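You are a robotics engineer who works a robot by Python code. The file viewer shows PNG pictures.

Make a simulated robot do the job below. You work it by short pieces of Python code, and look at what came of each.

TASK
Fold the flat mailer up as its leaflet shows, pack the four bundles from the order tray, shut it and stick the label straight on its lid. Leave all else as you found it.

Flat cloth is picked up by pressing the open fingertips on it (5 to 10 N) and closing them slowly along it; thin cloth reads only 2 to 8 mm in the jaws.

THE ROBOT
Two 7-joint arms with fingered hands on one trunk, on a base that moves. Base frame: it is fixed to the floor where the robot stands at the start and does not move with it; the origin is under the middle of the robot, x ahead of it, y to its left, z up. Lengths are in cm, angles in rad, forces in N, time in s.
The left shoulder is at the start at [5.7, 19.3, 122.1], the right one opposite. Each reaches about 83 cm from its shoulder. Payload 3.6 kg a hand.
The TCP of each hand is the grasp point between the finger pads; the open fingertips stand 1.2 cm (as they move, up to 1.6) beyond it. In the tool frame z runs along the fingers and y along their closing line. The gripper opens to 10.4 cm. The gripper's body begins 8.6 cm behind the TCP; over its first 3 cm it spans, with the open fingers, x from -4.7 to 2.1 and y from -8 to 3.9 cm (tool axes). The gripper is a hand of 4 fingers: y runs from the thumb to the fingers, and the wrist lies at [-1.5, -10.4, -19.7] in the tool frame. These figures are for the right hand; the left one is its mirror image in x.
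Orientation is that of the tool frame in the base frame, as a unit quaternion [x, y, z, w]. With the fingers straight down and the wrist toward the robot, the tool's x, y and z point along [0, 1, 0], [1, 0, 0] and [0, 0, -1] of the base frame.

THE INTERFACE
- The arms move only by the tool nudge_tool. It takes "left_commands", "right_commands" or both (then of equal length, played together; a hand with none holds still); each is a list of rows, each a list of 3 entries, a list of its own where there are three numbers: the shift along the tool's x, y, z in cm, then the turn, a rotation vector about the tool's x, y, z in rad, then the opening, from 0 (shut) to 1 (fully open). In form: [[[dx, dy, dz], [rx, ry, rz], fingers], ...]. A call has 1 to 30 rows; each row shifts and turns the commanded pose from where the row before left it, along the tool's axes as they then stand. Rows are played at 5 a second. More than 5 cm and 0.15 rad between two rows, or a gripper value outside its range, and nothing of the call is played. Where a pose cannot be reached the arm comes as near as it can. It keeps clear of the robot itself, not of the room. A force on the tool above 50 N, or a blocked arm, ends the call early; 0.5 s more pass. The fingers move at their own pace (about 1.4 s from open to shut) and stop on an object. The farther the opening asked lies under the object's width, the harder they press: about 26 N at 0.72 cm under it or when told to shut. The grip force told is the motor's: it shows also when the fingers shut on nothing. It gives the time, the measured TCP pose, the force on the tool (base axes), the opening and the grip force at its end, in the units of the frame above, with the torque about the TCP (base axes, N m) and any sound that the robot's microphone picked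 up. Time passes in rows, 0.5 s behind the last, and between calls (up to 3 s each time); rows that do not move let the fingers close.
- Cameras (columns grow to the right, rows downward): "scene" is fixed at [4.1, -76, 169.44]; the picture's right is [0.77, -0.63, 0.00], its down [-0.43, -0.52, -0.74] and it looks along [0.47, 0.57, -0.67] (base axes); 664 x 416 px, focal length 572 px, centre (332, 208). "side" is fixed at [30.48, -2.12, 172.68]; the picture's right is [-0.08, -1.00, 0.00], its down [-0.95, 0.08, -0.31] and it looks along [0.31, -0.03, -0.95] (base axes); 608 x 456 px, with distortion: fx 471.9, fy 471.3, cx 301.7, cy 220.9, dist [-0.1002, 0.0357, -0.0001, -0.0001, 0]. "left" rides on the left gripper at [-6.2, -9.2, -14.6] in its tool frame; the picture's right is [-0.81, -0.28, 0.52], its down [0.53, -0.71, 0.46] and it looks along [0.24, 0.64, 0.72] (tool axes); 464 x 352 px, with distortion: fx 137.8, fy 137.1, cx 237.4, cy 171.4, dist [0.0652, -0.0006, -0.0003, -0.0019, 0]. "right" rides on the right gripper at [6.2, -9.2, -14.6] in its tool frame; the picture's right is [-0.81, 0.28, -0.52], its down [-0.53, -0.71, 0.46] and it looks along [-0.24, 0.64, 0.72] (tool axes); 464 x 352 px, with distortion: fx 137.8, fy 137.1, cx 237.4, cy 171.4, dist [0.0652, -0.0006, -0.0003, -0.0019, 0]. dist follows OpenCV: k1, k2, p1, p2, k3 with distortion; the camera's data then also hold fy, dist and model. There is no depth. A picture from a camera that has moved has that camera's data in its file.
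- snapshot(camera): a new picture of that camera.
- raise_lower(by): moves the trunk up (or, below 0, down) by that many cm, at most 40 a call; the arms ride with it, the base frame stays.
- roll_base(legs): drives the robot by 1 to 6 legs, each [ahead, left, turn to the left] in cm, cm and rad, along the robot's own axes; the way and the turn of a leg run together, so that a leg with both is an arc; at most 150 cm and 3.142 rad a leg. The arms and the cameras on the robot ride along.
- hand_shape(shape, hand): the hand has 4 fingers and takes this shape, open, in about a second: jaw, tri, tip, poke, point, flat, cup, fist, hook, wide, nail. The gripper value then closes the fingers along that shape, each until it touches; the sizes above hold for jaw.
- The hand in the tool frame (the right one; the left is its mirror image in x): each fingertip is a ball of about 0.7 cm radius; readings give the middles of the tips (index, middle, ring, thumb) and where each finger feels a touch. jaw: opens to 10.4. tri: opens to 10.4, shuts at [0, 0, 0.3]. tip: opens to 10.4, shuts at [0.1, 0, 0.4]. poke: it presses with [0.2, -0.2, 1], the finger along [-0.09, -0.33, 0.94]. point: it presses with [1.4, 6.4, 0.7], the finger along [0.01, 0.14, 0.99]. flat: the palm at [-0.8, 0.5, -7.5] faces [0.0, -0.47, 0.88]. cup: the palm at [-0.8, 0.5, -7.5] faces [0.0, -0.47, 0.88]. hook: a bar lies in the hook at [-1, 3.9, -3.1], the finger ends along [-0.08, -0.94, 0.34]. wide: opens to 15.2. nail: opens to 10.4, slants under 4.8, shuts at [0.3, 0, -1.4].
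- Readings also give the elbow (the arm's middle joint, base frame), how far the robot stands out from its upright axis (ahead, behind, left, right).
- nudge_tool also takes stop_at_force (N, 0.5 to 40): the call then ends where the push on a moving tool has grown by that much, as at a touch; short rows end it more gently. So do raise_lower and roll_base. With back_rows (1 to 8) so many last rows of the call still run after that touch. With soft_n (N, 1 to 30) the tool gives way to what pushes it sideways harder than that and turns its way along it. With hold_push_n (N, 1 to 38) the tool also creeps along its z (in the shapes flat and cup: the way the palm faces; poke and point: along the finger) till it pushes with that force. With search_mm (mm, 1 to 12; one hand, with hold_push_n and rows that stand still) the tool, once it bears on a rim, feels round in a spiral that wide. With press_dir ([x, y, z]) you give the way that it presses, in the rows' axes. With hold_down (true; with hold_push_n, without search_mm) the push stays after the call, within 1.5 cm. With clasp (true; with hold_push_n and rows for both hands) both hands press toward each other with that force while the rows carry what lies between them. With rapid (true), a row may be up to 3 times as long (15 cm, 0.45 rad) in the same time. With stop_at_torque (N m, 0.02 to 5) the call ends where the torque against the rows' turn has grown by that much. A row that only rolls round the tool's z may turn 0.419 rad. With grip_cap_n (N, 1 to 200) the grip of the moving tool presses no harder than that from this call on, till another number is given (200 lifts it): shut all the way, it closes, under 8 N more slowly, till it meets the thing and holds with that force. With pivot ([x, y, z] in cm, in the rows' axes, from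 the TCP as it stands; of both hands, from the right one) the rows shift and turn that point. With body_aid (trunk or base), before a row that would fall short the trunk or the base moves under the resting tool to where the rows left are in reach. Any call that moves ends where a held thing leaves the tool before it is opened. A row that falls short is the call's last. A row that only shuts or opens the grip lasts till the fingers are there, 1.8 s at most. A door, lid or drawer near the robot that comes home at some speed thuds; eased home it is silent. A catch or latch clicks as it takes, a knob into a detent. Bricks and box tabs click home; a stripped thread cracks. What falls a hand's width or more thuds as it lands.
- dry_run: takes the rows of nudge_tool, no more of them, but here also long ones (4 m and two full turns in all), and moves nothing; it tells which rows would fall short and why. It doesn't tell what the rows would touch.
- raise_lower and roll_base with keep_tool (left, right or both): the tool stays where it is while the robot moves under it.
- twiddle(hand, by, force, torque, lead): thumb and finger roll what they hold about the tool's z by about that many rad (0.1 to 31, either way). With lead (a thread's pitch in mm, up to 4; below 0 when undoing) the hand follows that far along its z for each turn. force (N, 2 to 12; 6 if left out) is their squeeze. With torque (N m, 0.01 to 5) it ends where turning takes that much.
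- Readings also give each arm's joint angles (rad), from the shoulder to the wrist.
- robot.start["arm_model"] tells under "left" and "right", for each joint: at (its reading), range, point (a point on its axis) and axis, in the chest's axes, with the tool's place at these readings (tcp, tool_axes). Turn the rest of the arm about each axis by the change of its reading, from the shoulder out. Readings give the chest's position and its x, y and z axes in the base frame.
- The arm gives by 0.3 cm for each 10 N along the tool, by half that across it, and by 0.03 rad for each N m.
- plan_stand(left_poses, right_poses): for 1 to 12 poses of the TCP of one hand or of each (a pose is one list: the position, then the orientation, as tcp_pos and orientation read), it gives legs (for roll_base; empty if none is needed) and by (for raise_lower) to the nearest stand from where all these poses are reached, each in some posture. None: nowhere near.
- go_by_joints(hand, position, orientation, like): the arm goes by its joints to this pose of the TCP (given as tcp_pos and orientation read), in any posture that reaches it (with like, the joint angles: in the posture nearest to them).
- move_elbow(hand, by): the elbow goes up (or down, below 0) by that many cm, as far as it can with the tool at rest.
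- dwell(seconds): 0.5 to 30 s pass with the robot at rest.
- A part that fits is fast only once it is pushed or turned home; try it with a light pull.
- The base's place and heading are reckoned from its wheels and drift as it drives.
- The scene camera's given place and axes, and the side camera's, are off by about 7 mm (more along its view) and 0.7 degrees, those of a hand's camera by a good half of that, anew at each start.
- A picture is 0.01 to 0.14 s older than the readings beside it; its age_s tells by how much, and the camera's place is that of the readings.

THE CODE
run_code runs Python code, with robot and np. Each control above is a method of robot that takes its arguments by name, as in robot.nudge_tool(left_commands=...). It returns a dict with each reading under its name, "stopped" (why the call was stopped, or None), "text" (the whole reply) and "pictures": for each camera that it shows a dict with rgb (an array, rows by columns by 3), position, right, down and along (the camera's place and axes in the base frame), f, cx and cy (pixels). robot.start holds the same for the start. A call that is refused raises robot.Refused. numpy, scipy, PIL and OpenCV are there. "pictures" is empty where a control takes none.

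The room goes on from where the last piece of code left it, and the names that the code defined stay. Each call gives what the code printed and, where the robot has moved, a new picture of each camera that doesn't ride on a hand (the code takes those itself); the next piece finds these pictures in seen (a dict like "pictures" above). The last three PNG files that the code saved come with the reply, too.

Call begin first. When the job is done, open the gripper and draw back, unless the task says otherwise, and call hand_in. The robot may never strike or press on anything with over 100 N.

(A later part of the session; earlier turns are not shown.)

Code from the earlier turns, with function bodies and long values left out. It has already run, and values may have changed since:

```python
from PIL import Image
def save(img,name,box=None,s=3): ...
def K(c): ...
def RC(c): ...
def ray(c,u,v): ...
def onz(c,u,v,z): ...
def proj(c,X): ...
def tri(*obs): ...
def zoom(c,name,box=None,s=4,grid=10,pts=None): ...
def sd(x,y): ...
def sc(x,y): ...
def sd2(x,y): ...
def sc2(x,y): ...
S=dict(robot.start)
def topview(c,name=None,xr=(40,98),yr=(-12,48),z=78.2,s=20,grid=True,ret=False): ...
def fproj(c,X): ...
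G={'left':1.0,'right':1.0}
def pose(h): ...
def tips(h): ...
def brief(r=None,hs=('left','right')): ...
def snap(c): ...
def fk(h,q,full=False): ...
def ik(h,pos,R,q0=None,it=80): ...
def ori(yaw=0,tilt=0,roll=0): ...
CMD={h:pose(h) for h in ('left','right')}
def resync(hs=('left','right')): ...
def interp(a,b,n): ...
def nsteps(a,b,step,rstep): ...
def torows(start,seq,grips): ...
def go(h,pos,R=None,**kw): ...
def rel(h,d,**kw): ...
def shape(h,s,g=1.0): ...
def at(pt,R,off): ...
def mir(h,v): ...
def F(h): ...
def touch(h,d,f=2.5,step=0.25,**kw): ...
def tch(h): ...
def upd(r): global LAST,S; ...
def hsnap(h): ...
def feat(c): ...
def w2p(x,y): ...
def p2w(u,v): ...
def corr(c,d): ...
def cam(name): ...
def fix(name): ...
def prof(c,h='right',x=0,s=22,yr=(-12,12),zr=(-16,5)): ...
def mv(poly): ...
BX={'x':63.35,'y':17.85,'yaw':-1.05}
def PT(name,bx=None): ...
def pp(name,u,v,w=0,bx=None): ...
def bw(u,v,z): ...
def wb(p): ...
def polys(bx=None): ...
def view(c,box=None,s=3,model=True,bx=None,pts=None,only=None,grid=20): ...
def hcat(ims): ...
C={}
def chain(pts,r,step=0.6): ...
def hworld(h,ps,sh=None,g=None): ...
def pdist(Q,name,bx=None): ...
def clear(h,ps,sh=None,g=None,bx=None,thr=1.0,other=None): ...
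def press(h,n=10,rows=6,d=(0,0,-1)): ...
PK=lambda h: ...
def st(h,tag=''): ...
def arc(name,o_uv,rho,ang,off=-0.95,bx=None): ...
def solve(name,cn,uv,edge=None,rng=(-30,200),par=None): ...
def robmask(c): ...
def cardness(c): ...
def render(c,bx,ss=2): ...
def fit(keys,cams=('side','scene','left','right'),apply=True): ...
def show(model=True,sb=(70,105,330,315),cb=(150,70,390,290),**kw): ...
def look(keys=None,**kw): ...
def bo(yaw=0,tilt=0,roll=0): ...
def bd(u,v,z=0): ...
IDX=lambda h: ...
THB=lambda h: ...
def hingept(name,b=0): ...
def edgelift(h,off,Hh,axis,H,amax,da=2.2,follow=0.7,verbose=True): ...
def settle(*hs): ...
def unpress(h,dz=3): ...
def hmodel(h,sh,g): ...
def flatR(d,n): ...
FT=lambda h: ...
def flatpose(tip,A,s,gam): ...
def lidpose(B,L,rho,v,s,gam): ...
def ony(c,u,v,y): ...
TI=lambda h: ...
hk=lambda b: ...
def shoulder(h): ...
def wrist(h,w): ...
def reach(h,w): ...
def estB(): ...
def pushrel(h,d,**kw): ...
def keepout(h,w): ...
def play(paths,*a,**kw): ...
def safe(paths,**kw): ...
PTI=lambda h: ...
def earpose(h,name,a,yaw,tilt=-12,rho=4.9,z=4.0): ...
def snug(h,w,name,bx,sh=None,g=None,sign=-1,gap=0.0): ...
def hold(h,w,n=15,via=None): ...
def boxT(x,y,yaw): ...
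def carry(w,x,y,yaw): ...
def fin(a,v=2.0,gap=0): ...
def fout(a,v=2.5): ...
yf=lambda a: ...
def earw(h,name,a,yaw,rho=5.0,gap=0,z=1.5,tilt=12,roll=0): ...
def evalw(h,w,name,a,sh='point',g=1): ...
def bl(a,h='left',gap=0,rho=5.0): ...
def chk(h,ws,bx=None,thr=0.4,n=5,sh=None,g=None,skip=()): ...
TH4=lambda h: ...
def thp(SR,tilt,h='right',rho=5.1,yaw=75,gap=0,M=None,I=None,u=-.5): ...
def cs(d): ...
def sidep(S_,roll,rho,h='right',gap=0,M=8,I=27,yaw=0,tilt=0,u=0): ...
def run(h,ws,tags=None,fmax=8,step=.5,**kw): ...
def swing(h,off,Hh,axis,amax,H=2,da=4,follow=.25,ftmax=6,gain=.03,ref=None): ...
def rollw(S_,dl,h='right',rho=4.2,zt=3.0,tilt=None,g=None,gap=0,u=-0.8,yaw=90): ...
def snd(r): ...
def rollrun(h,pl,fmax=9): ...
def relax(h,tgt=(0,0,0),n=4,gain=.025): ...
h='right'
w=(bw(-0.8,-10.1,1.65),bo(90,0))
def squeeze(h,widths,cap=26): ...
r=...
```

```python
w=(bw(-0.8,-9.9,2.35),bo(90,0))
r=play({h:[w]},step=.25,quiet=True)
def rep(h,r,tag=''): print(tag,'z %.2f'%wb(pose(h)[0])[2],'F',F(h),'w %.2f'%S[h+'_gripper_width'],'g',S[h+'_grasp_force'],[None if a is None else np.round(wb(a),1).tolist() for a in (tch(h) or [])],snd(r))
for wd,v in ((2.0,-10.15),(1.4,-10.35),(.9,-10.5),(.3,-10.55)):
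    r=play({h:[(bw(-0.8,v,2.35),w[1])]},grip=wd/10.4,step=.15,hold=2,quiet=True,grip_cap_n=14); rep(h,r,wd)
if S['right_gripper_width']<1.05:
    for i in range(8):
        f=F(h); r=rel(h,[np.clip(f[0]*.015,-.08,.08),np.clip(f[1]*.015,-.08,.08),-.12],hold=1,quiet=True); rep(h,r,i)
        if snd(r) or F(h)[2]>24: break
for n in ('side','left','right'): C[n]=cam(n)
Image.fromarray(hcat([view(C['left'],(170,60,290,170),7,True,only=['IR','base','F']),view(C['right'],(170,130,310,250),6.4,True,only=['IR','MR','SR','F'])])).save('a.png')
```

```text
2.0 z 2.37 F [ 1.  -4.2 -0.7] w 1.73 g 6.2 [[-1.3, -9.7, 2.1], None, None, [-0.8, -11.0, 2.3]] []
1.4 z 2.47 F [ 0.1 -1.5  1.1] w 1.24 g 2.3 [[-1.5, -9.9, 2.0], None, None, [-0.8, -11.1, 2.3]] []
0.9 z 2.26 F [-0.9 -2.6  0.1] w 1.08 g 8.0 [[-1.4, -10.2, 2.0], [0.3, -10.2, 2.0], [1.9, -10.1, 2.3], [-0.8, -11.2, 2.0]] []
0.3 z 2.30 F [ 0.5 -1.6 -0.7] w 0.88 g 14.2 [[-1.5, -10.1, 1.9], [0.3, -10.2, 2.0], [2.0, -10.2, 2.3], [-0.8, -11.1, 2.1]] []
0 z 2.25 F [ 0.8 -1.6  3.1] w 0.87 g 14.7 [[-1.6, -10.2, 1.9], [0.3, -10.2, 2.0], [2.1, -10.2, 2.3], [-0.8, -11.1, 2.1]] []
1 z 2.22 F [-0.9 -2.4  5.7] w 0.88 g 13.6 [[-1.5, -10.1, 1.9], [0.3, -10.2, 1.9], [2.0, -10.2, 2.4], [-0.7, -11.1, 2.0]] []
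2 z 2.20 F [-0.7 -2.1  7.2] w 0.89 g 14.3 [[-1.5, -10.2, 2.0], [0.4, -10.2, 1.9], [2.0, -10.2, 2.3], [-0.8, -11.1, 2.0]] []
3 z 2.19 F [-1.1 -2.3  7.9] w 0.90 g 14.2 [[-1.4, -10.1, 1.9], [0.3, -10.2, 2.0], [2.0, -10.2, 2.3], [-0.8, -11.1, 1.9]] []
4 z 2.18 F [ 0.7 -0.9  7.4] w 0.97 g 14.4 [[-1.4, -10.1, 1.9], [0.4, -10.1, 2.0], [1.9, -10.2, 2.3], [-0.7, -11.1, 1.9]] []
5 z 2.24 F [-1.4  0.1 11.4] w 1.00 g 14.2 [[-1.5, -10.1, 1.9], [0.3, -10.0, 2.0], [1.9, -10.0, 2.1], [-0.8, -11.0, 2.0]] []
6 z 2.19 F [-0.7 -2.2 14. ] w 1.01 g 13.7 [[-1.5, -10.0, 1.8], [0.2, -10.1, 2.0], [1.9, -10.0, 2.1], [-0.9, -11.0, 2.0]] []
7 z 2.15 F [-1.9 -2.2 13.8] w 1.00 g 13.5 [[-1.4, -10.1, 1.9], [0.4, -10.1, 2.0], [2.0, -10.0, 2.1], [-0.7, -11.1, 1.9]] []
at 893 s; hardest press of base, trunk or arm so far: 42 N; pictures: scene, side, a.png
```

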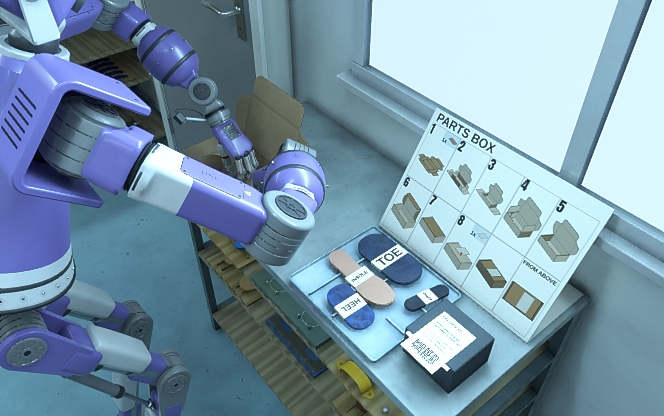

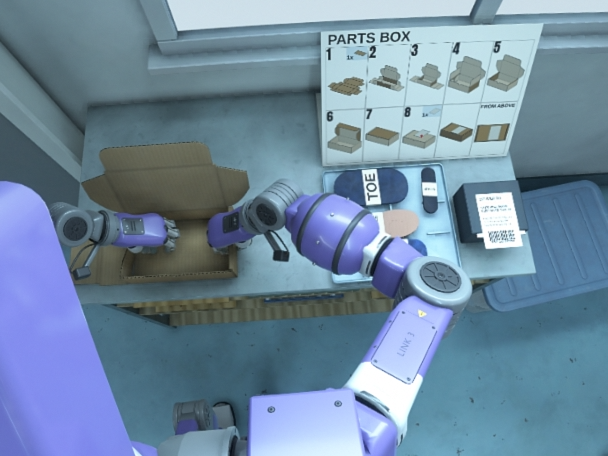

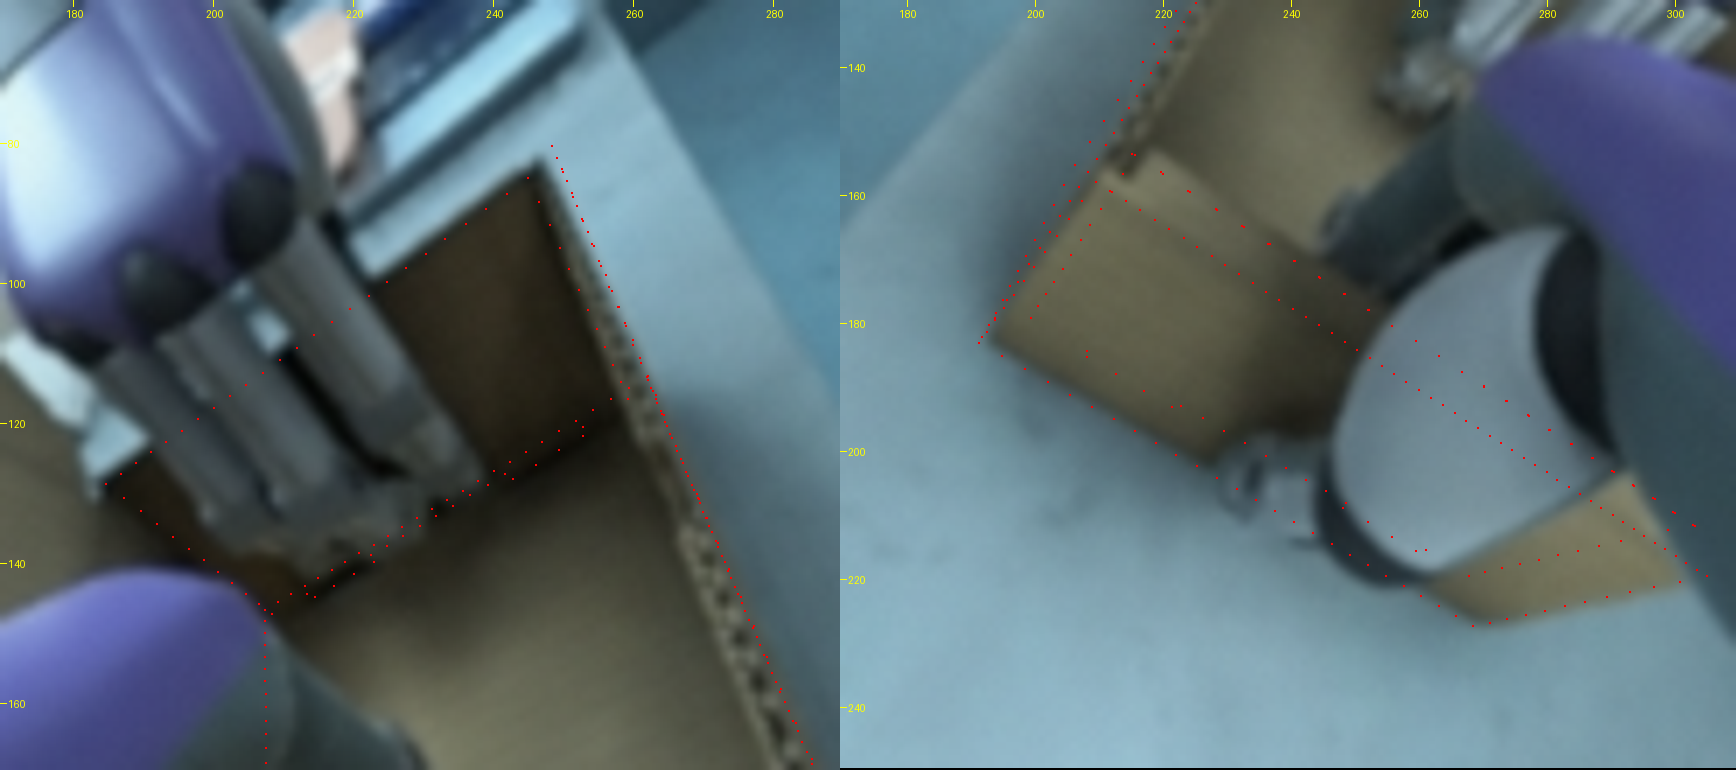

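```python
def snd(r): return [l for l in r['text'].split('\n') if not any(l.startswith(x) for x in ('time_s','left_','right_','trunk travel','robot x','stands out','chest ','hardest','right joints','left joints'))]
r=rel(h,[0,0,.6],hold=1,quiet=True); rep(h,r,'ease')
for wd in (1.3,1.8,2.5,3.5):
    r=play({h:[(CMD[h][0]+bd(0,0.15,.1),CMD[h][1])]},grip=wd/10.4,hold=3,quiet=True); rep(h,r,wd)
for n in ('side','left','right'): C[n]=cam(n)
Image.fromarray(hcat([view(C['left'],(170,60,290,170),7,True,only=['IR','base','F']),view(C['right'],(170,130,310,250),6.4,True,only=['IR','MR','SR','F'])])).save('a.png')
```

```text
ease z 2.28 F [1.1 0.3 4.2] w 0.96 g 13.8 [[-1.3, -10.2, 2.0], [0.3, -10.1, 2.0], [1.9, -10.2, 2.3], [-0.8, -11.1, 2.1]] []
1.3 z 2.11 F [0.4 0.7 0.3] w 1.24 g 0.1 [[-1.5, -10.1, 1.7], [0.3, -10.1, 1.8], None, [-0.8, -11.1, 1.9]] []
1.8 z 2.25 F [ 0.  -0.2  0.4] w 1.52 g 0.9 [[-1.5, -9.6, 1.9], None, None, [-0.8, -11.1, 1.9]] []
2.5 z 2.38 F [-0.7  0.3  0.6] w 2.38 g 0.0 [] []
3.5 z 2.44 F [0.8 1.  1.4] w 3.44 g 0.0 [None, [0.3, -8.1, 1.7], None, None] []
at 900 s; hardest press of base, trunk or arm so far: 42 N; pictures: scene, side, a.png
```

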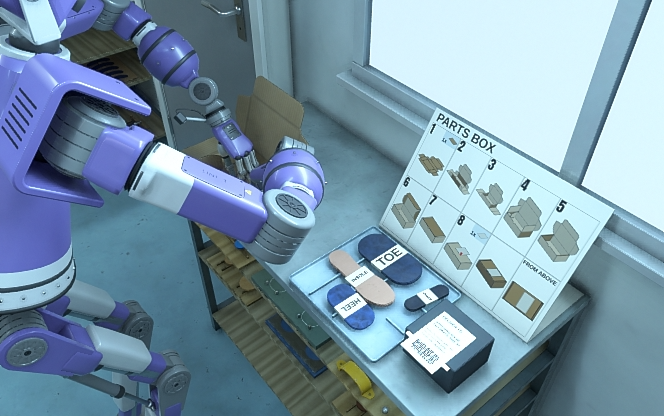

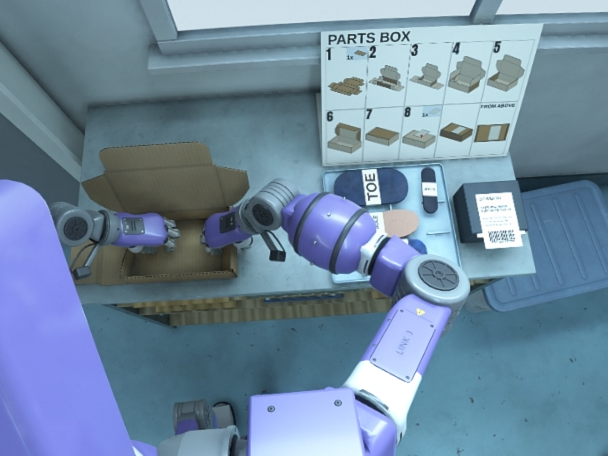

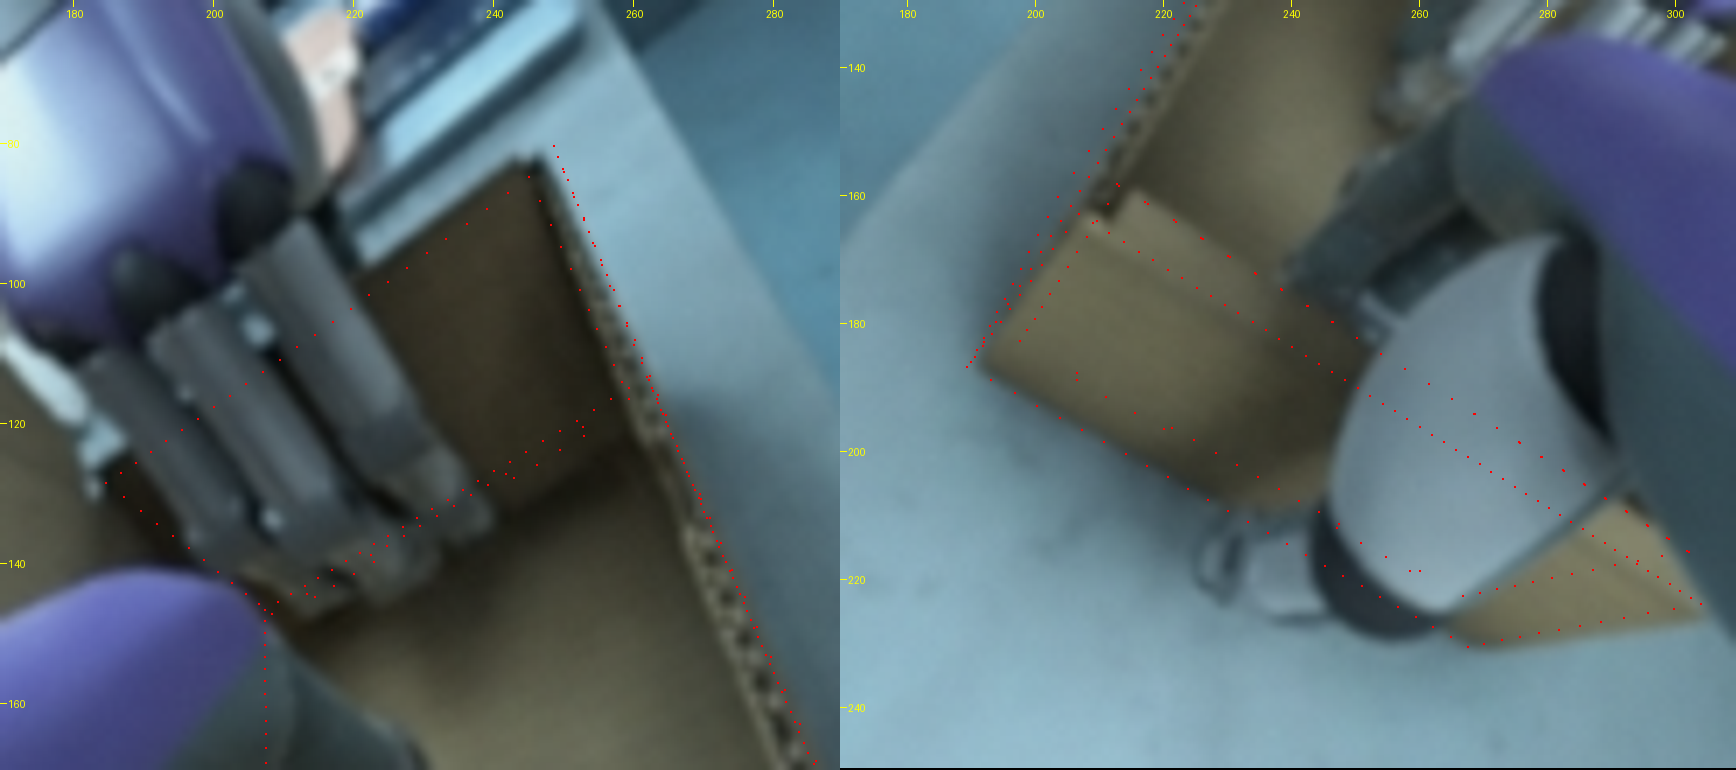

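```python
w=(bw(0.5,-9.7,2.35),bo(90,0))
r=play({h:[w]},step=.3,quiet=True)
for wd,v in ((2.6,-9.9),(2.0,-10.15),(1.4,-10.35),(.9,-10.5),(.3,-10.55)):
    r=play({h:[(bw(0.5,v,2.35),w[1])]},grip=wd/10.4,step=.15,hold=2,quiet=True,grip_cap_n=8); rep(h,r,wd)
for yaw,tilt in ((-20,15),(-35,15),(-50,15),(-35,30)):
    wl=at(bw(-4.6,-10.55,7.6),bo(yaw,tilt),PTI('left')); print(yaw,tilt,cs(clear('left',wl,'point',1,thr=1.2,other=True)),reach('left',wl))
```

```text
2.6 z 2.37 F [-0.2 -0.5  0.2] w 2.28 g 1.1 [None, None, [3.3, -8.8, 2.2], [0.6, -11.1, 2.1]] []
2.0 z 2.33 F [ 0.7 -2.1 -0.6] w 1.96 g 3.0 [[-0.1, -9.5, 1.9], None, None, [0.5, -11.1, 2.1]] []
1.4 z 2.25 F [-0.3 -2.8  0.2] w 1.83 g 8.5 [[-0.0, -9.7, 2.1], None, None, [0.6, -11.0, 2.0]] []
0.9 z 2.31 F [ 1.5 -2.4 -0.1] w 1.78 g 7.8 [[-0.1, -9.7, 1.9], None, None, [0.5, -11.0, 2.1]] []
0.3 z 2.33 F [ 0.1 -0.9  0.5] w 1.56 g 7.7 [[-0.2, -9.8, 2.0], [1.5, -10.0, 2.1], None, [0.4, -11.0, 2.2]] []
-20 15 {'FR-index': 0.6, 'SR-index': 0.4, 'MR-index': 0.3, 'IR-index': 0.3, 'HH index/thumb': 2.9} 31.6
-35 15 {'FR-index': 0.6, 'SR-index': 0.4, 'MR-index': 0.3, 'IR-index': 0.3, 'HH index/thumb': 2.9} 31.3
-50 15 {'FR-index': 0.6, 'SR-index': 0.4, 'MR-index': 0.3, 'IR-index': 0.3, 'HH mid/index': 2.6} 33.0
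-35 30 {'F-mid': 0.7, 'FR-index': 0.6, 'SR-index': 0.4, 'MR-index': 0.3, 'IR-index': 0.3, 'HH index/thumb': 3.2} 34.4
at 908 s; hardest press of base, trunk or arm so far: 42 N; pictures: scene, side
```

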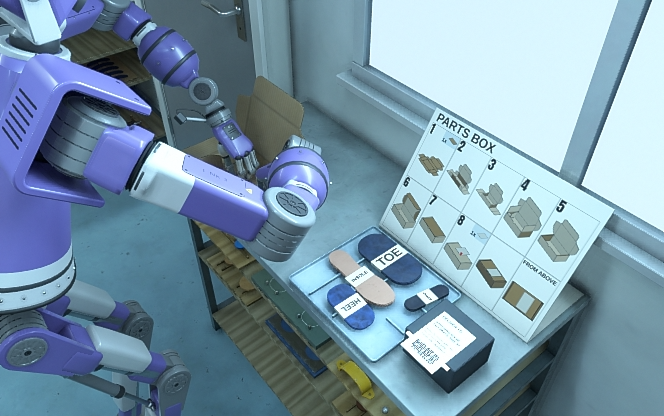

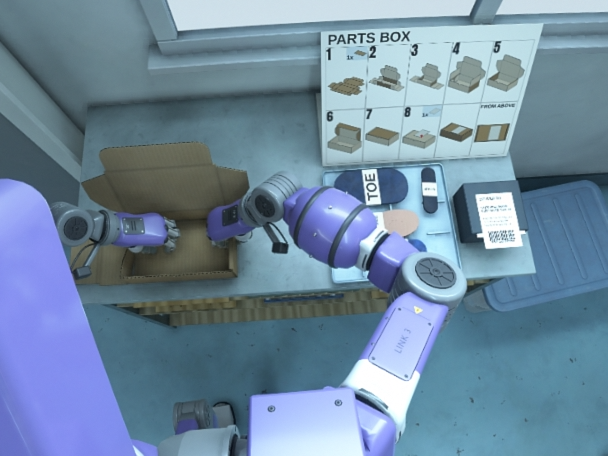

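```python
r=play({h:[CMD[h]]},grip=0,hold=4,quiet=True,grip_cap_n=15); rep(h,r); print(S['right_fingertips'])
unpress('left',2); settle('left')
safe({'left':[(bw(-1,4,12),bo(-70,5))]})
shape('left','point')
wl=at(bw(-4.6,-10.55,7.6),bo(-40,18),PTI('left'))
ws=[(wl[0]+[-2,4,3],wl[1]),(wl[0]+[0,0,1.2],wl[1])]; print(chk('left',ws,thr=.8))
safe({'left':ws},step=2); settle('left'); st('left'); rep(h,LAST)
for n in ('side','left','right'): C[n]=cam(n)
Image.fromarray(hcat([view(C['left'],(160,100,330,240),5.5,True,only=['IR','MR','SR','F']),view(C['right'],(170,130,310,250),5.4,True,only=['IR','MR','SR','F'])])).save('a.png')
```

```text
z 2.34 F [-0.4 -2.8  0.7] w 1.03 g 15.5 [[-0.1, -10.1, 2.0], [1.6, -10.2, 2.0], [3.1, -10.1, 2.3], [0.5, -11.1, 2.2]] []
[[0.59, 1.02, 0.31], [-1.17, 1.07, 0.34], [-2.65, 1.16, -0.01], [0.1, -0.89, 0.19]]
{}
 L tcp [49.17 15.4  82.78] F [-0.2 -0.1  0.7] idx [52.58 10.47 84.67] th [49.63 12.67 86.33] None
 z 2.36 F [ 1.4 -0.2  0.5] w 1.02 g 14.9 [[-0.1, -9.9, 2.1], [1.5, -10.0, 2.2], [3.2, -10.1, 2.5], [0.4, -10.8, 2.1]] ["left hand out of reach, approached as far as the arm can: row 1 (row 1: the arm would meet the robot's body; short by 0.4 cm and 0.0 rad)"]
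at 920 s; hardest press of base, trunk or arm so far: 42 N; pictures: scene, side, a.png
```

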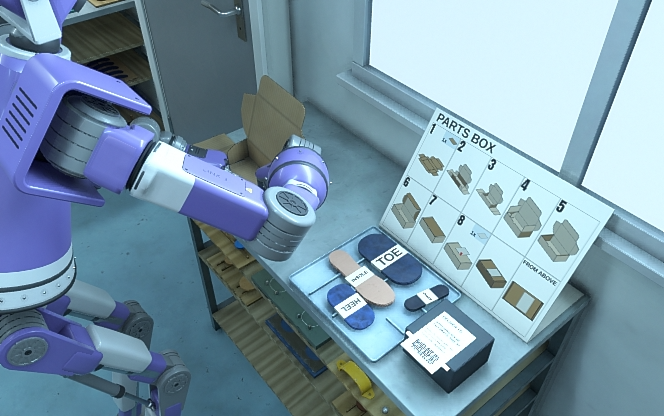

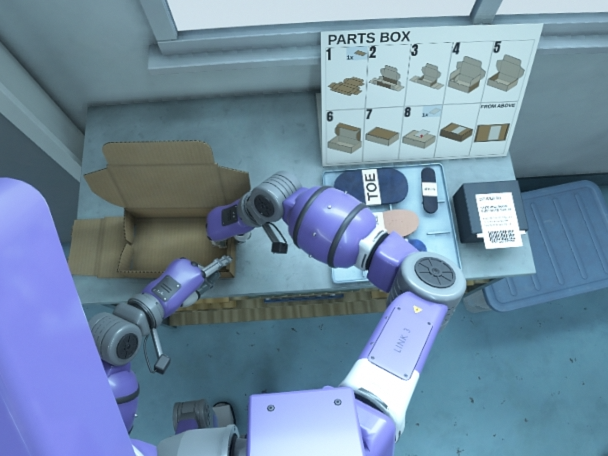

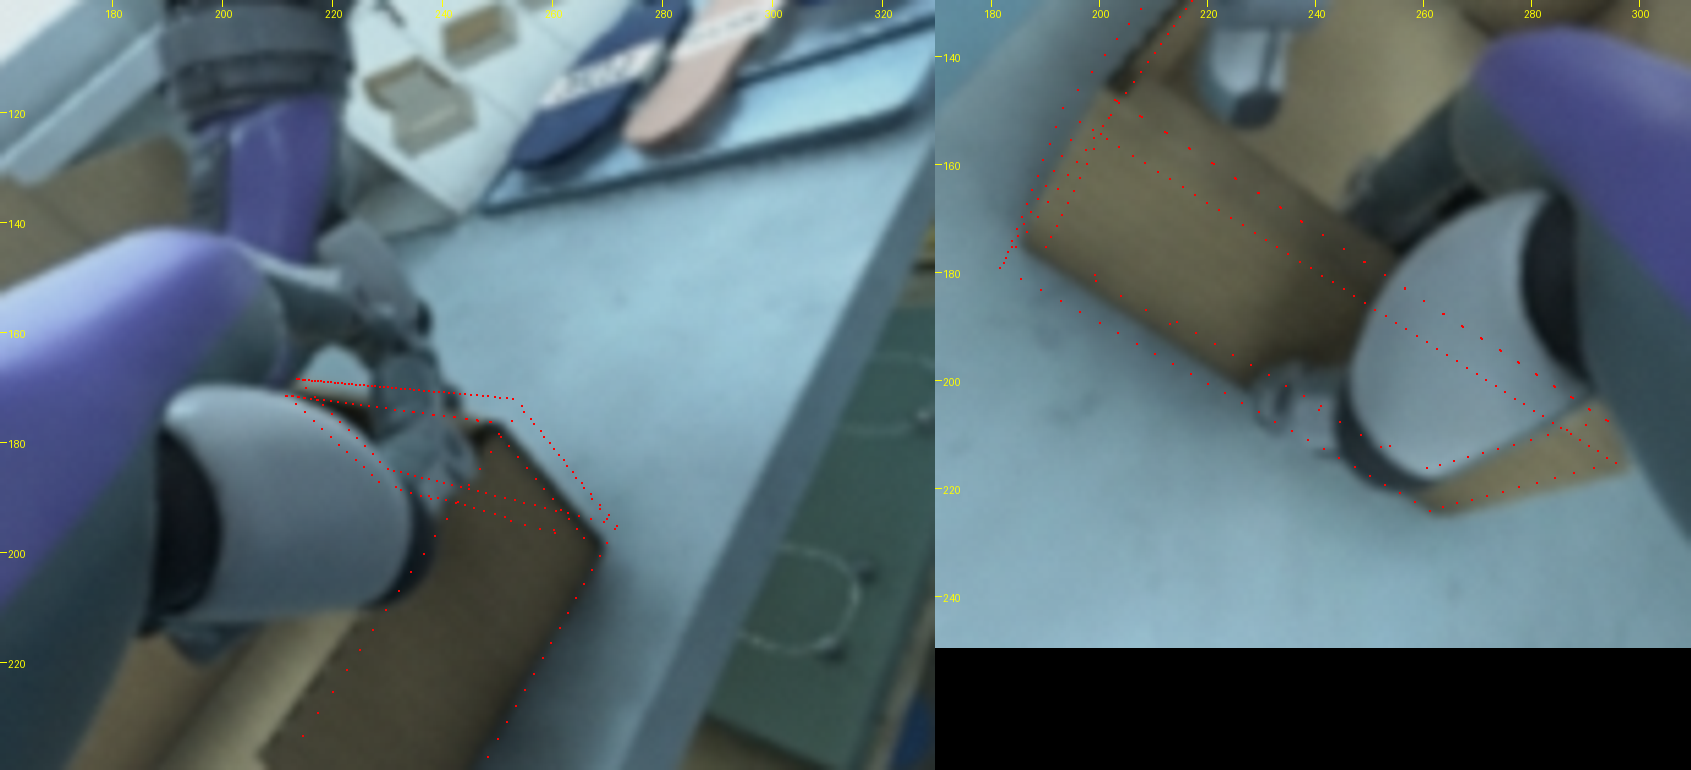

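```python
C['scene']=cam('scene'); BX['F']=89; fit(['x','y','yaw','Lid'],cams=('side','scene'))
rep(h,LAST); print(S['left_elbow'])
wl=at(bw(-4.4,-10.5,7.7),bo(-55,15),PTI('left')); print(cs(clear('left',wl,thr=1.2,other=True)))
resync(['left'])
print(play({'left':[(wl[0]+[0,0,1],wl[1]),(wl[0]+[0,0,-.8],wl[1])]},dry=True,step=.5))
show()
```

```text
fit {'x': 58.54, 'y': 21.16, 'yaw': -4.44, 'Lid': -18.75} +- [0.05 0.08 0.22 0.33]
 z 2.36 F [ 1.4 -0.2  0.5] w 1.02 g 14.9 [[-0.3, -10.6, 2.1], [1.3, -10.5, 2.2], [3.1, -10.5, 2.5], [0.3, -11.4, 2.1]] ["left hand out of reach, approached as far as the arm can: row 1 (row 1: the arm would meet the robot's body; short by 0.4 cm and 0.0 rad)"]
[11.38, 36.44, 91.54]
{'FR-index': 0.8, 'SR-index': 0.5, 'MR-index': 0.4, 'IR-index': 0.4, 'HH mid/index': 2.3}
every row is in reach
left fingertips at the last pose, as now bent (base frame): [[53.4, 11.0, 83.0], [51.3, 19.3, 86.7], [52.3, 20.4, 87.2], [51.1, 14.0, 84.8]]
at 920 s; hardest press of base, trunk or arm so far: 42 N; pictures: scene, side, a.png, b.png
```

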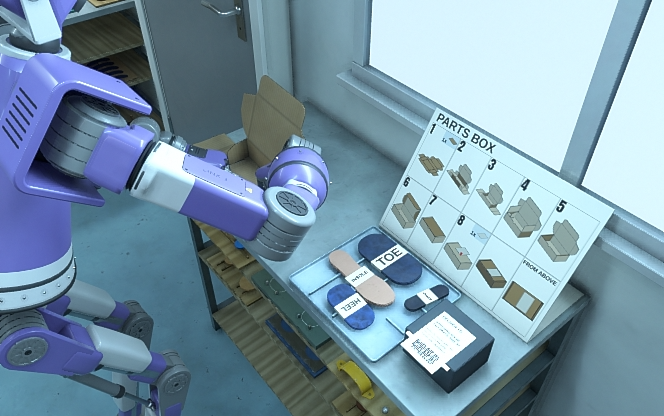

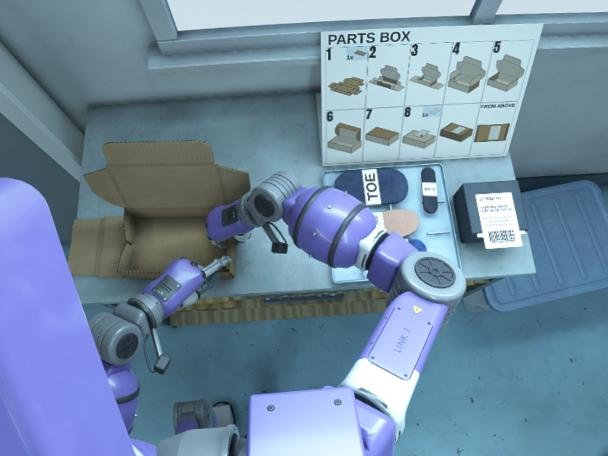

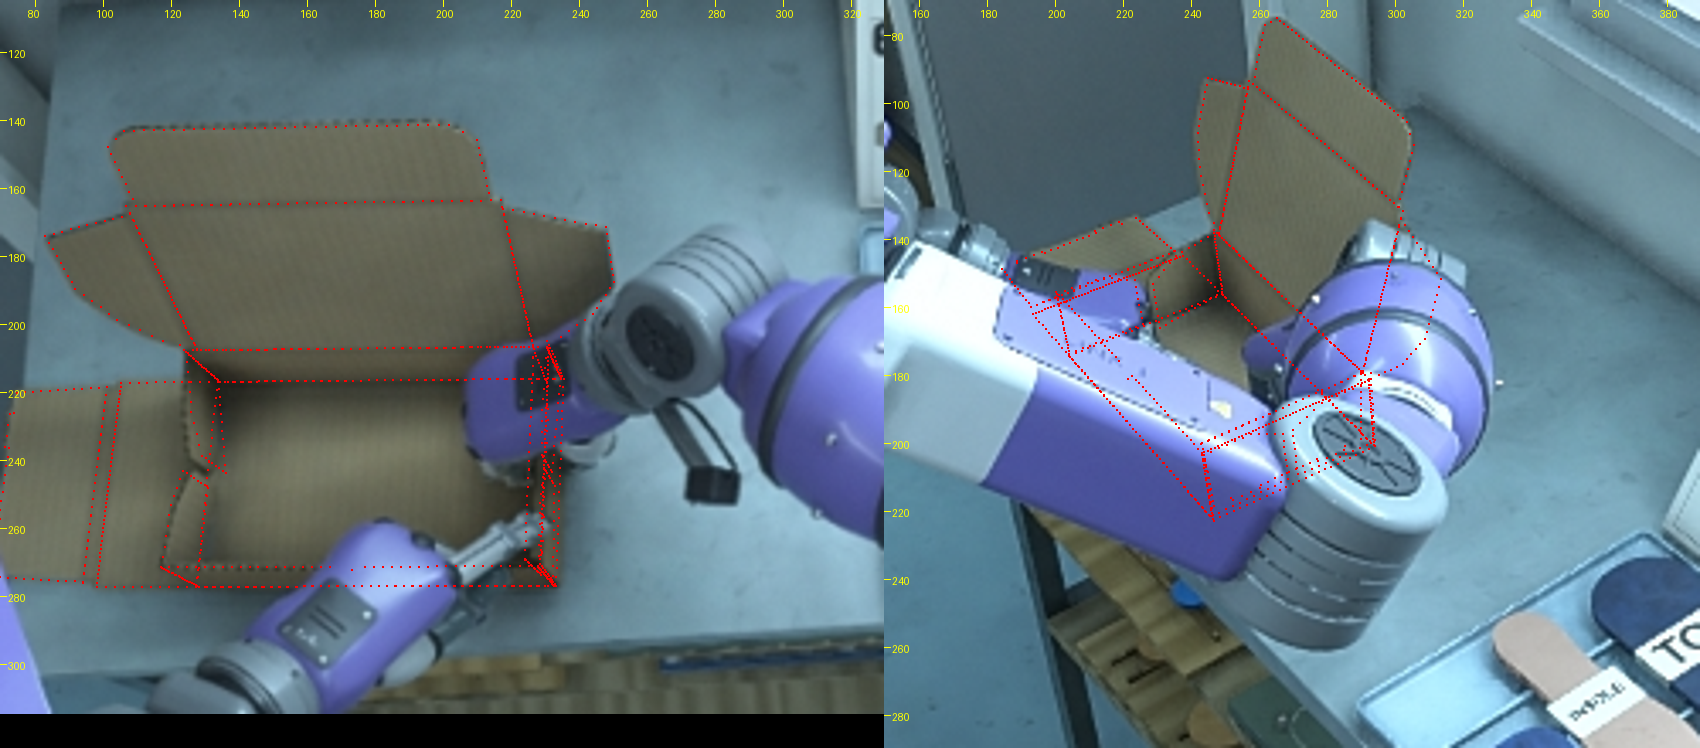

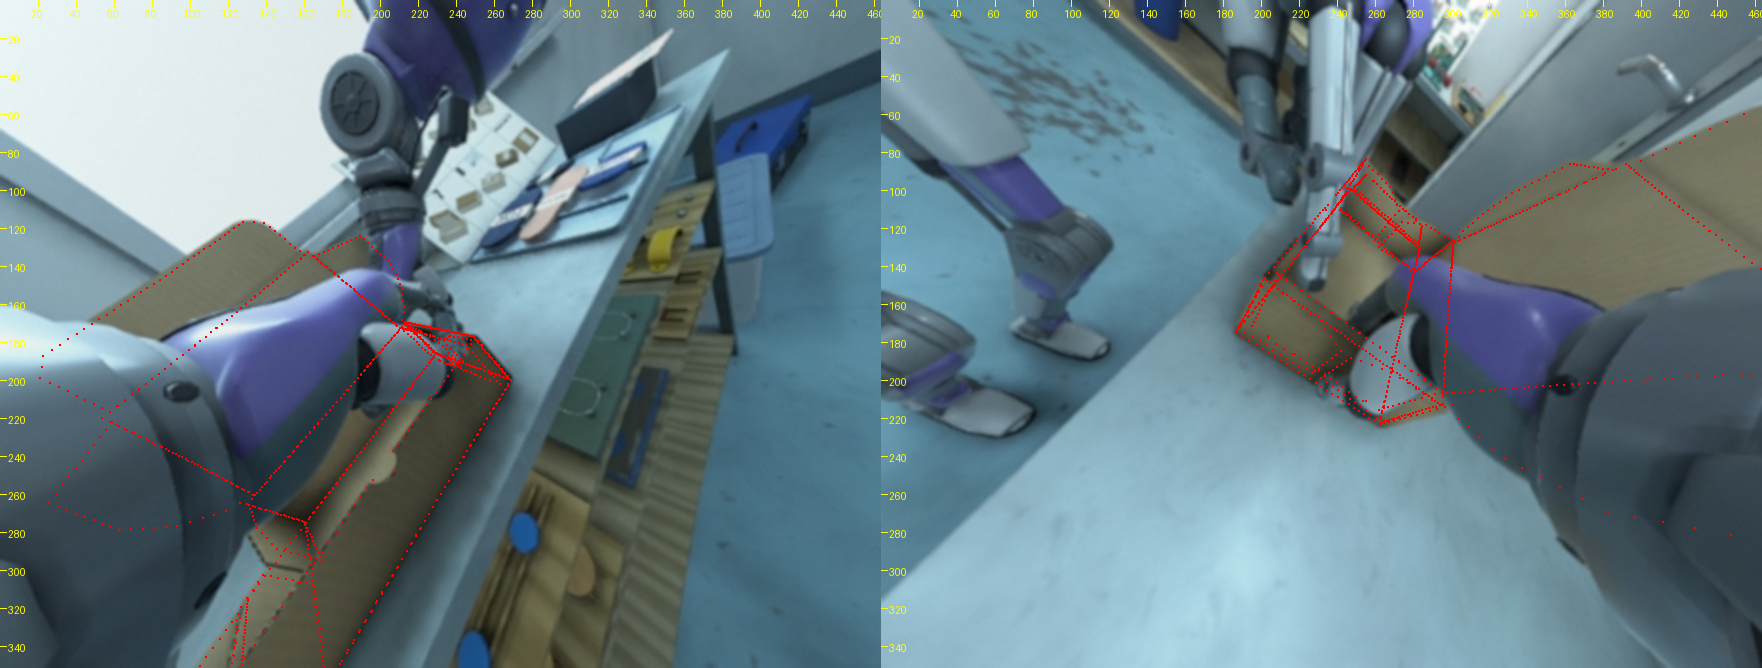

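```python
wl=at(bw(-4.3,-10.7,7.9),bo(-55,15),PTI('left'))
safe({'left':[(wl[0]+[0,0,.8],wl[1]),wl]},step=1); settle('left')
for i in range(16):
    r=rel('left',[0,0,-.15],hold=1,quiet=True)
    print(i,'tip',np.round(wb(tips('left')[0]),2),'F',F('left'),[None if a is None else np.round(wb(a),2).tolist() for a in (tch('left') or [])],'R',F('right'),S['right_gripper_width'],snd(r))
    if any('click' in x for x in snd(r)) or r.get('bad') or np.linalg.norm(F('left'))>17: break
for n in ('side','left','right'): C[n]=cam(n)
Image.fromarray(hcat([view(C['left'],(160,100,330,240),5.5,False),view(C['right'],(170,110,310,250),5.4,True,only=['IR','MR','SR','F'])])).save('a.png')
```

```text
0 tip [ -4.13 -10.57   7.72] F [-0.3  0.1  0.6] [] R [ 0.  -0.1  0.2] 0.97 []
1 tip [ -4.28 -10.75   7.57] F [-0.4  0.3 -0.2] [] R [ 0.5  0.9 -0.5] 0.97 []
2 tip [ -4.2  -10.72   7.38] F [0.3 0.1 0.6] [[-4.12, -10.8, 6.73], None, None, None] R [ 0.3 -0.2 -0.7] 0.97 []
3 tip [ -4.13 -10.79   7.56] F [-0.2  0.8  0.6] [[-4.08, -10.64, 6.97], None, None, None] R [-0.2  0.9  0.2] 0.97 []
4 tip [ -4.09 -10.82   7.29] F [-1.1  0.3  2.1] [[-4.1, -10.65, 6.84], None, None, None] R [ 0.2  0.3 -0.1] 0.97 []
5 tip [ -4.12 -10.84   7.31] F [-0.7  0.4  4.1] [[-4.25, -10.71, 7.07], None, None, None] R [ 0.5 -0.3  0.6] 0.97 []
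6 tip [ -4.15 -10.87   7.3 ] F [ 0.1 -1.4  5.4] [[-4.1, -10.64, 6.79], None, None, None] R [0.1 0.  0.5] 0.97 []
7 tip [ -4.16 -10.91   7.19] F [ 0.  -1.4  6.7] [[-4.15, -10.65, 6.8], None, None, None] R [ 1.2  0.8 -0.3] 0.97 []
8 tip [ -4.17 -10.91   7.17] F [ 0.  -0.8  8.2] [[-4.23, -10.62, 6.75], None, None, None] R [ 0.8  0.8 -0.9] 0.97 []
9 tip [ -4.12 -10.9    7.28] F [-0.3 -2.7  7.3] [[-4.12, -10.62, 6.84], None, None, None] R [ 0.7  0.8 -1.1] 0.97 []
10 tip [ -4.11 -10.93   7.26] F [-0.6 -2.1 10.1] [[-4.04, -10.69, 6.98], None, None, None] R [ 0.7  0.2 -0.9] 0.97 []
11 tip [ -4.18 -11.04   7.28] F [-0.1 -3.7 12.4] [[-4.15, -10.75, 6.89], None, None, None] R [ 1.6  2.  -0.4] 0.97 []
  ! off left 1.06 0.035
12 tip [ -4.09 -11.02   7.2 ] F [ 0.6 -3.6 13.2] [[-4.04, -10.75, 6.91], None, None, None] R [ 0.7  0.7 -0.8] 0.97 []
at 930 s; hardest press of base, trunk or arm so far: 42 N; pictures: scene, side, a.png
```

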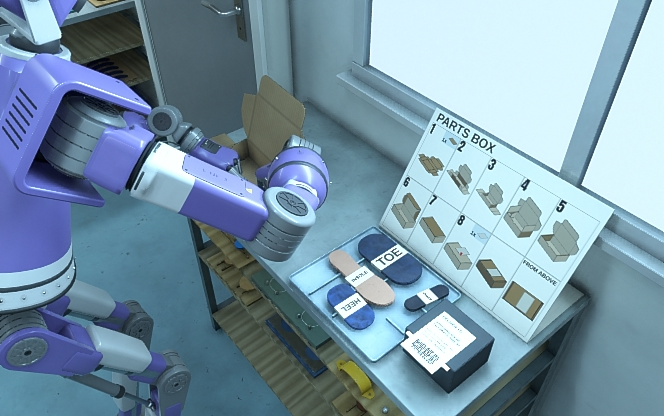

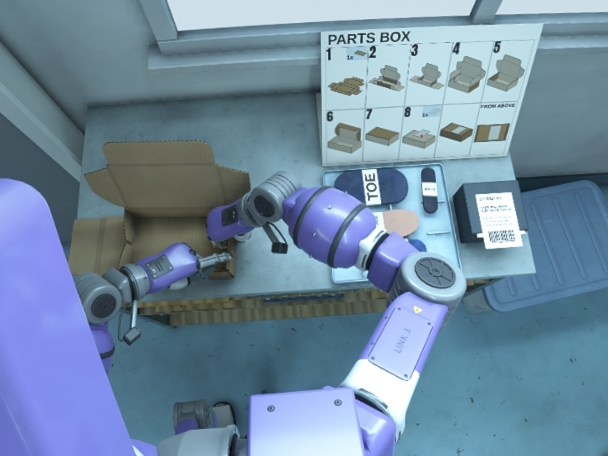

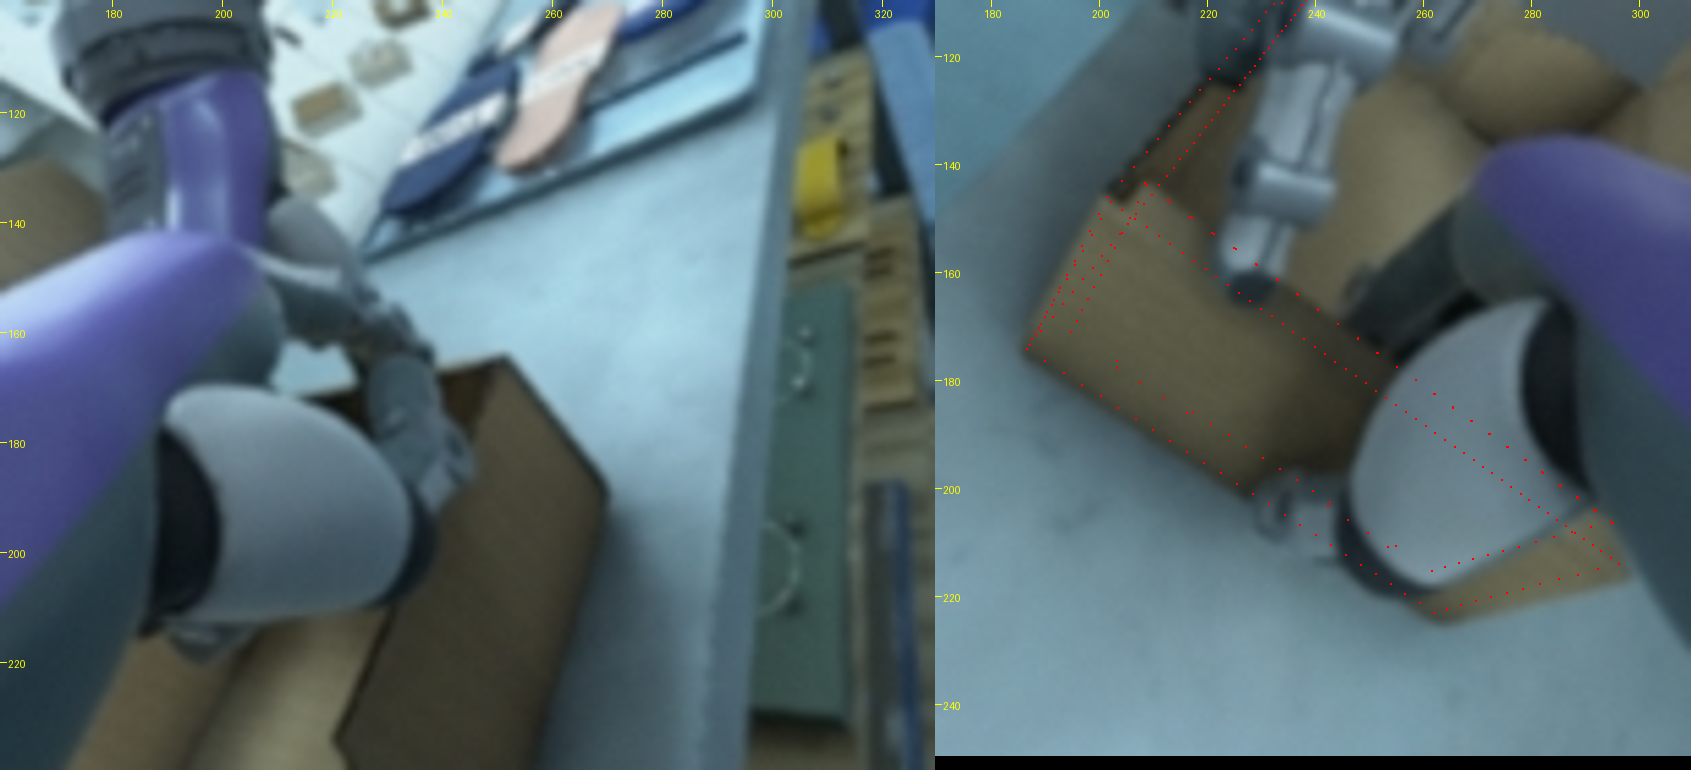

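```python
def both(r,tag=''):
    print(tag,'Ltip',np.round(wb(tips('left')[0]),2),'F',F('left'),[np.round(wb(a),2).tolist() for a in (tch('left') or []) if a is not None],'| R',F('right'),S['right_gripper_width'],S['right_grasp_force'],[np.round(wb(a),1).tolist() for a in (tch('right') or []) if a is not None],snd(r))
r=press('left',14,6); both(r,'hold')
for cap in (6,3,1.5):
    r=upd(robot.nudge_tool(right_commands=[[[0,0,0],[0,0,0],0]]*5,grip_cap_n=cap)); both(r,cap)
for n in ('side','left','right'): C[n]=cam(n)
Image.fromarray(hcat([view(C['left'],(160,100,330,240),5.5,False),view(C['right'],(170,110,310,250),5.4,True,only=['IR','MR','SR','F'])])).save('a.png')
```

```text
hold Ltip [ -4.12 -10.95   7.19] F [-0.6 -3.2 15.3] [[-4.01, -10.81, 6.87]] | R [ 1.4  0.7 -1.6] 0.97 15.0 [[-0.4, -10.5, 2.0], [1.2, -10.6, 2.1], [3.1, -10.6, 2.4], [0.4, -11.4, 2.2]] []
6 Ltip [ -4.19 -10.95   7.18] F [ 0.9 -3.4 14.3] [[-4.16, -10.86, 6.7]] | R [-0.5  0.   0.5] 0.82 6.7 [[-0.3, -10.5, 2.0], [1.4, -10.5, 2.1], [0.3, -11.4, 2.1]] []
3 Ltip [ -4.17 -10.97   7.13] F [-0.5 -2.9 14.8] [[-4.18, -10.88, 6.71]] | R [ 0.3  0.9 -0.1] 0.93 3.8 [[-0.4, -10.5, 1.9], [1.4, -10.4, 2.1], [0.3, -11.4, 2.2]] []
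1.5 Ltip [ -4.32 -10.94   7.22] F [ 0.3 -3.4 12.9] [[-4.34, -10.81, 6.77]] | R [-0.7  1.2  0.8] 0.72 1.2 [[-0.4, -10.5, 1.9], [1.4, -10.5, 2.0], [0.3, -11.5, 2.1]] []
at 935 s; hardest press of base, trunk or arm so far: 42 N; pictures: scene, side, a.png
```

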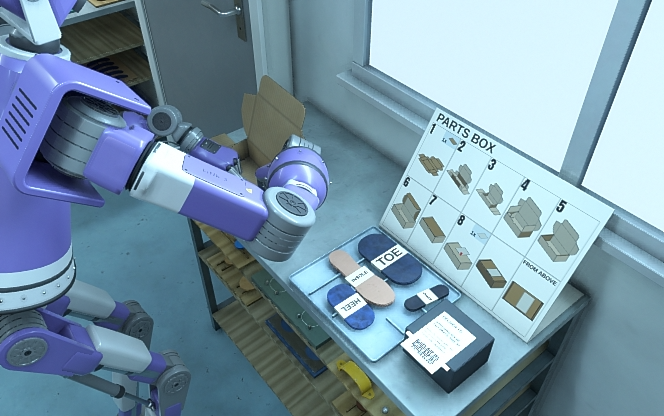

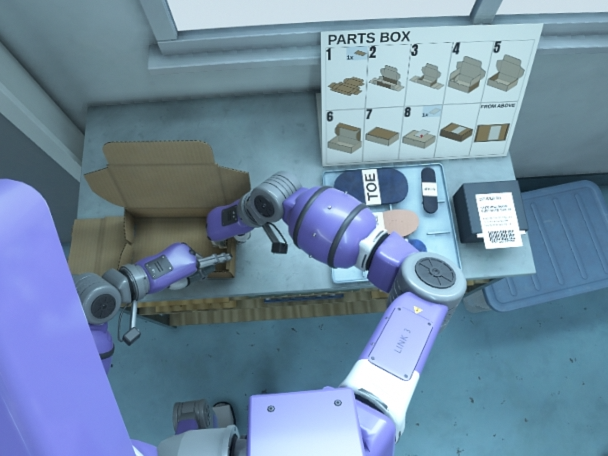

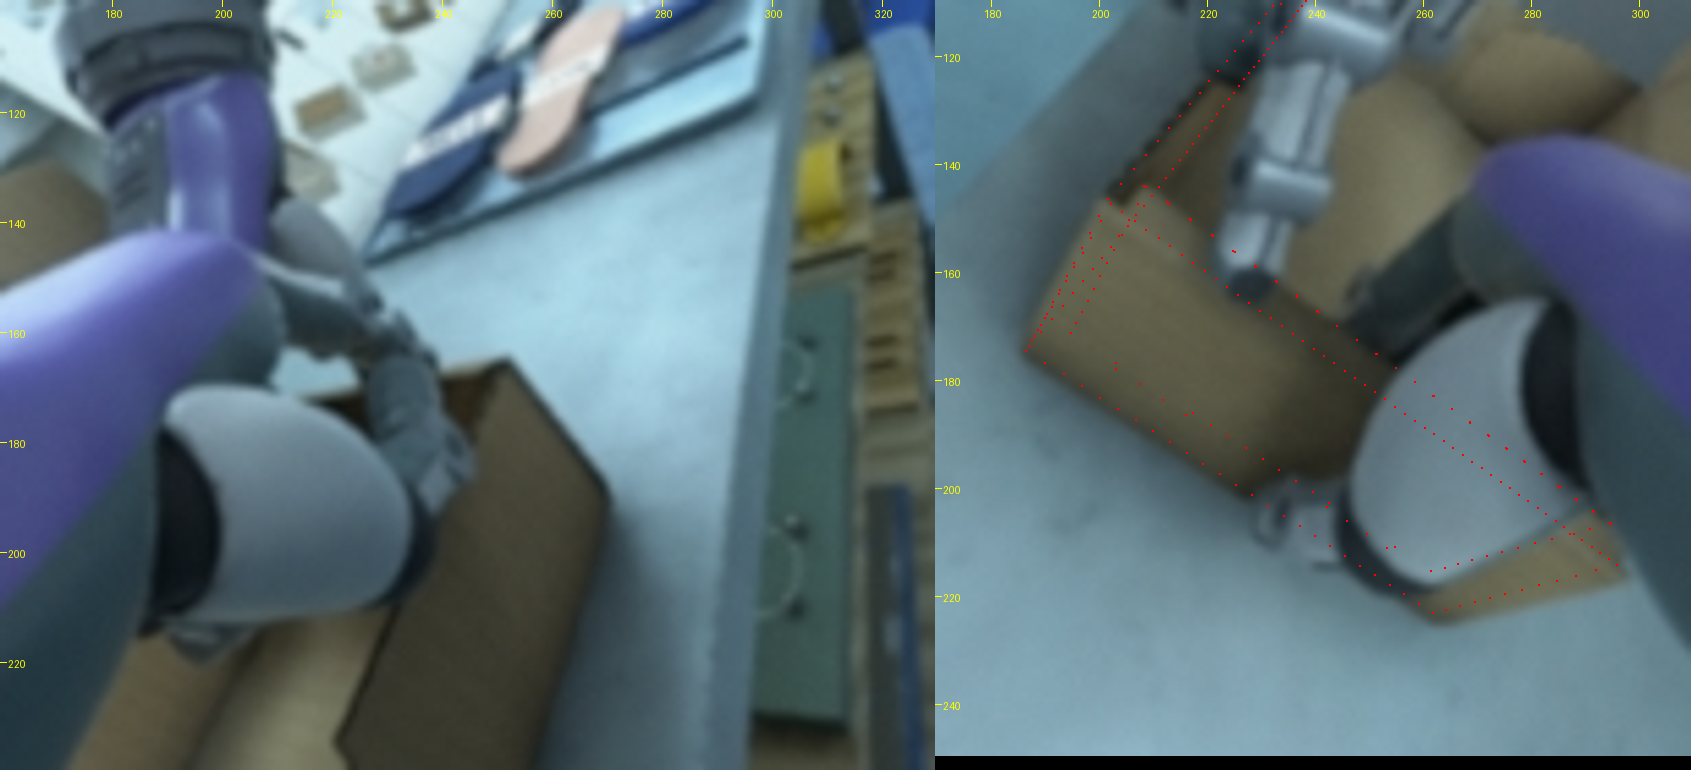

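```python
for wd in (1.4,2.0,2.8):
    r=play({'right':[CMD['right']]},grip=wd/10.4,hold=3,quiet=True,grip_cap_n=15); both(r,wd)
for n in ('side','left','right'): C[n]=cam(n)
Image.fromarray(hcat([view(C['left'],(160,100,330,240),5.5,False),view(C['right'],(170,110,310,250),5.4,True,only=['IR','MR','SR','F'])])).save('a.png')
```

```text
1.4 Ltip [ -4.26 -10.95   7.02] F [ 1.1 -4.2 13.6] [[-4.23, -10.81, 6.74]] | R [0. 1. 0.] 1.23 0.1 [] []
2.0 Ltip [ -4.22 -10.93   7.19] F [ 0.4 -3.3 13.1] [[-4.22, -10.78, 6.81]] | R [-0.2 -0.2 -0.3] 1.9 0.1 [] []
2.8 Ltip [ -4.32 -10.81   7.1 ] F [ 1.  -4.2 12.6] [[-4.28, -10.76, 6.84]] | R [ 0.3  0.2 -1. ] 2.6 0.1 [] []
at 939 s; hardest press of base, trunk or arm so far: 42 N; pictures: scene, side, a.png
```

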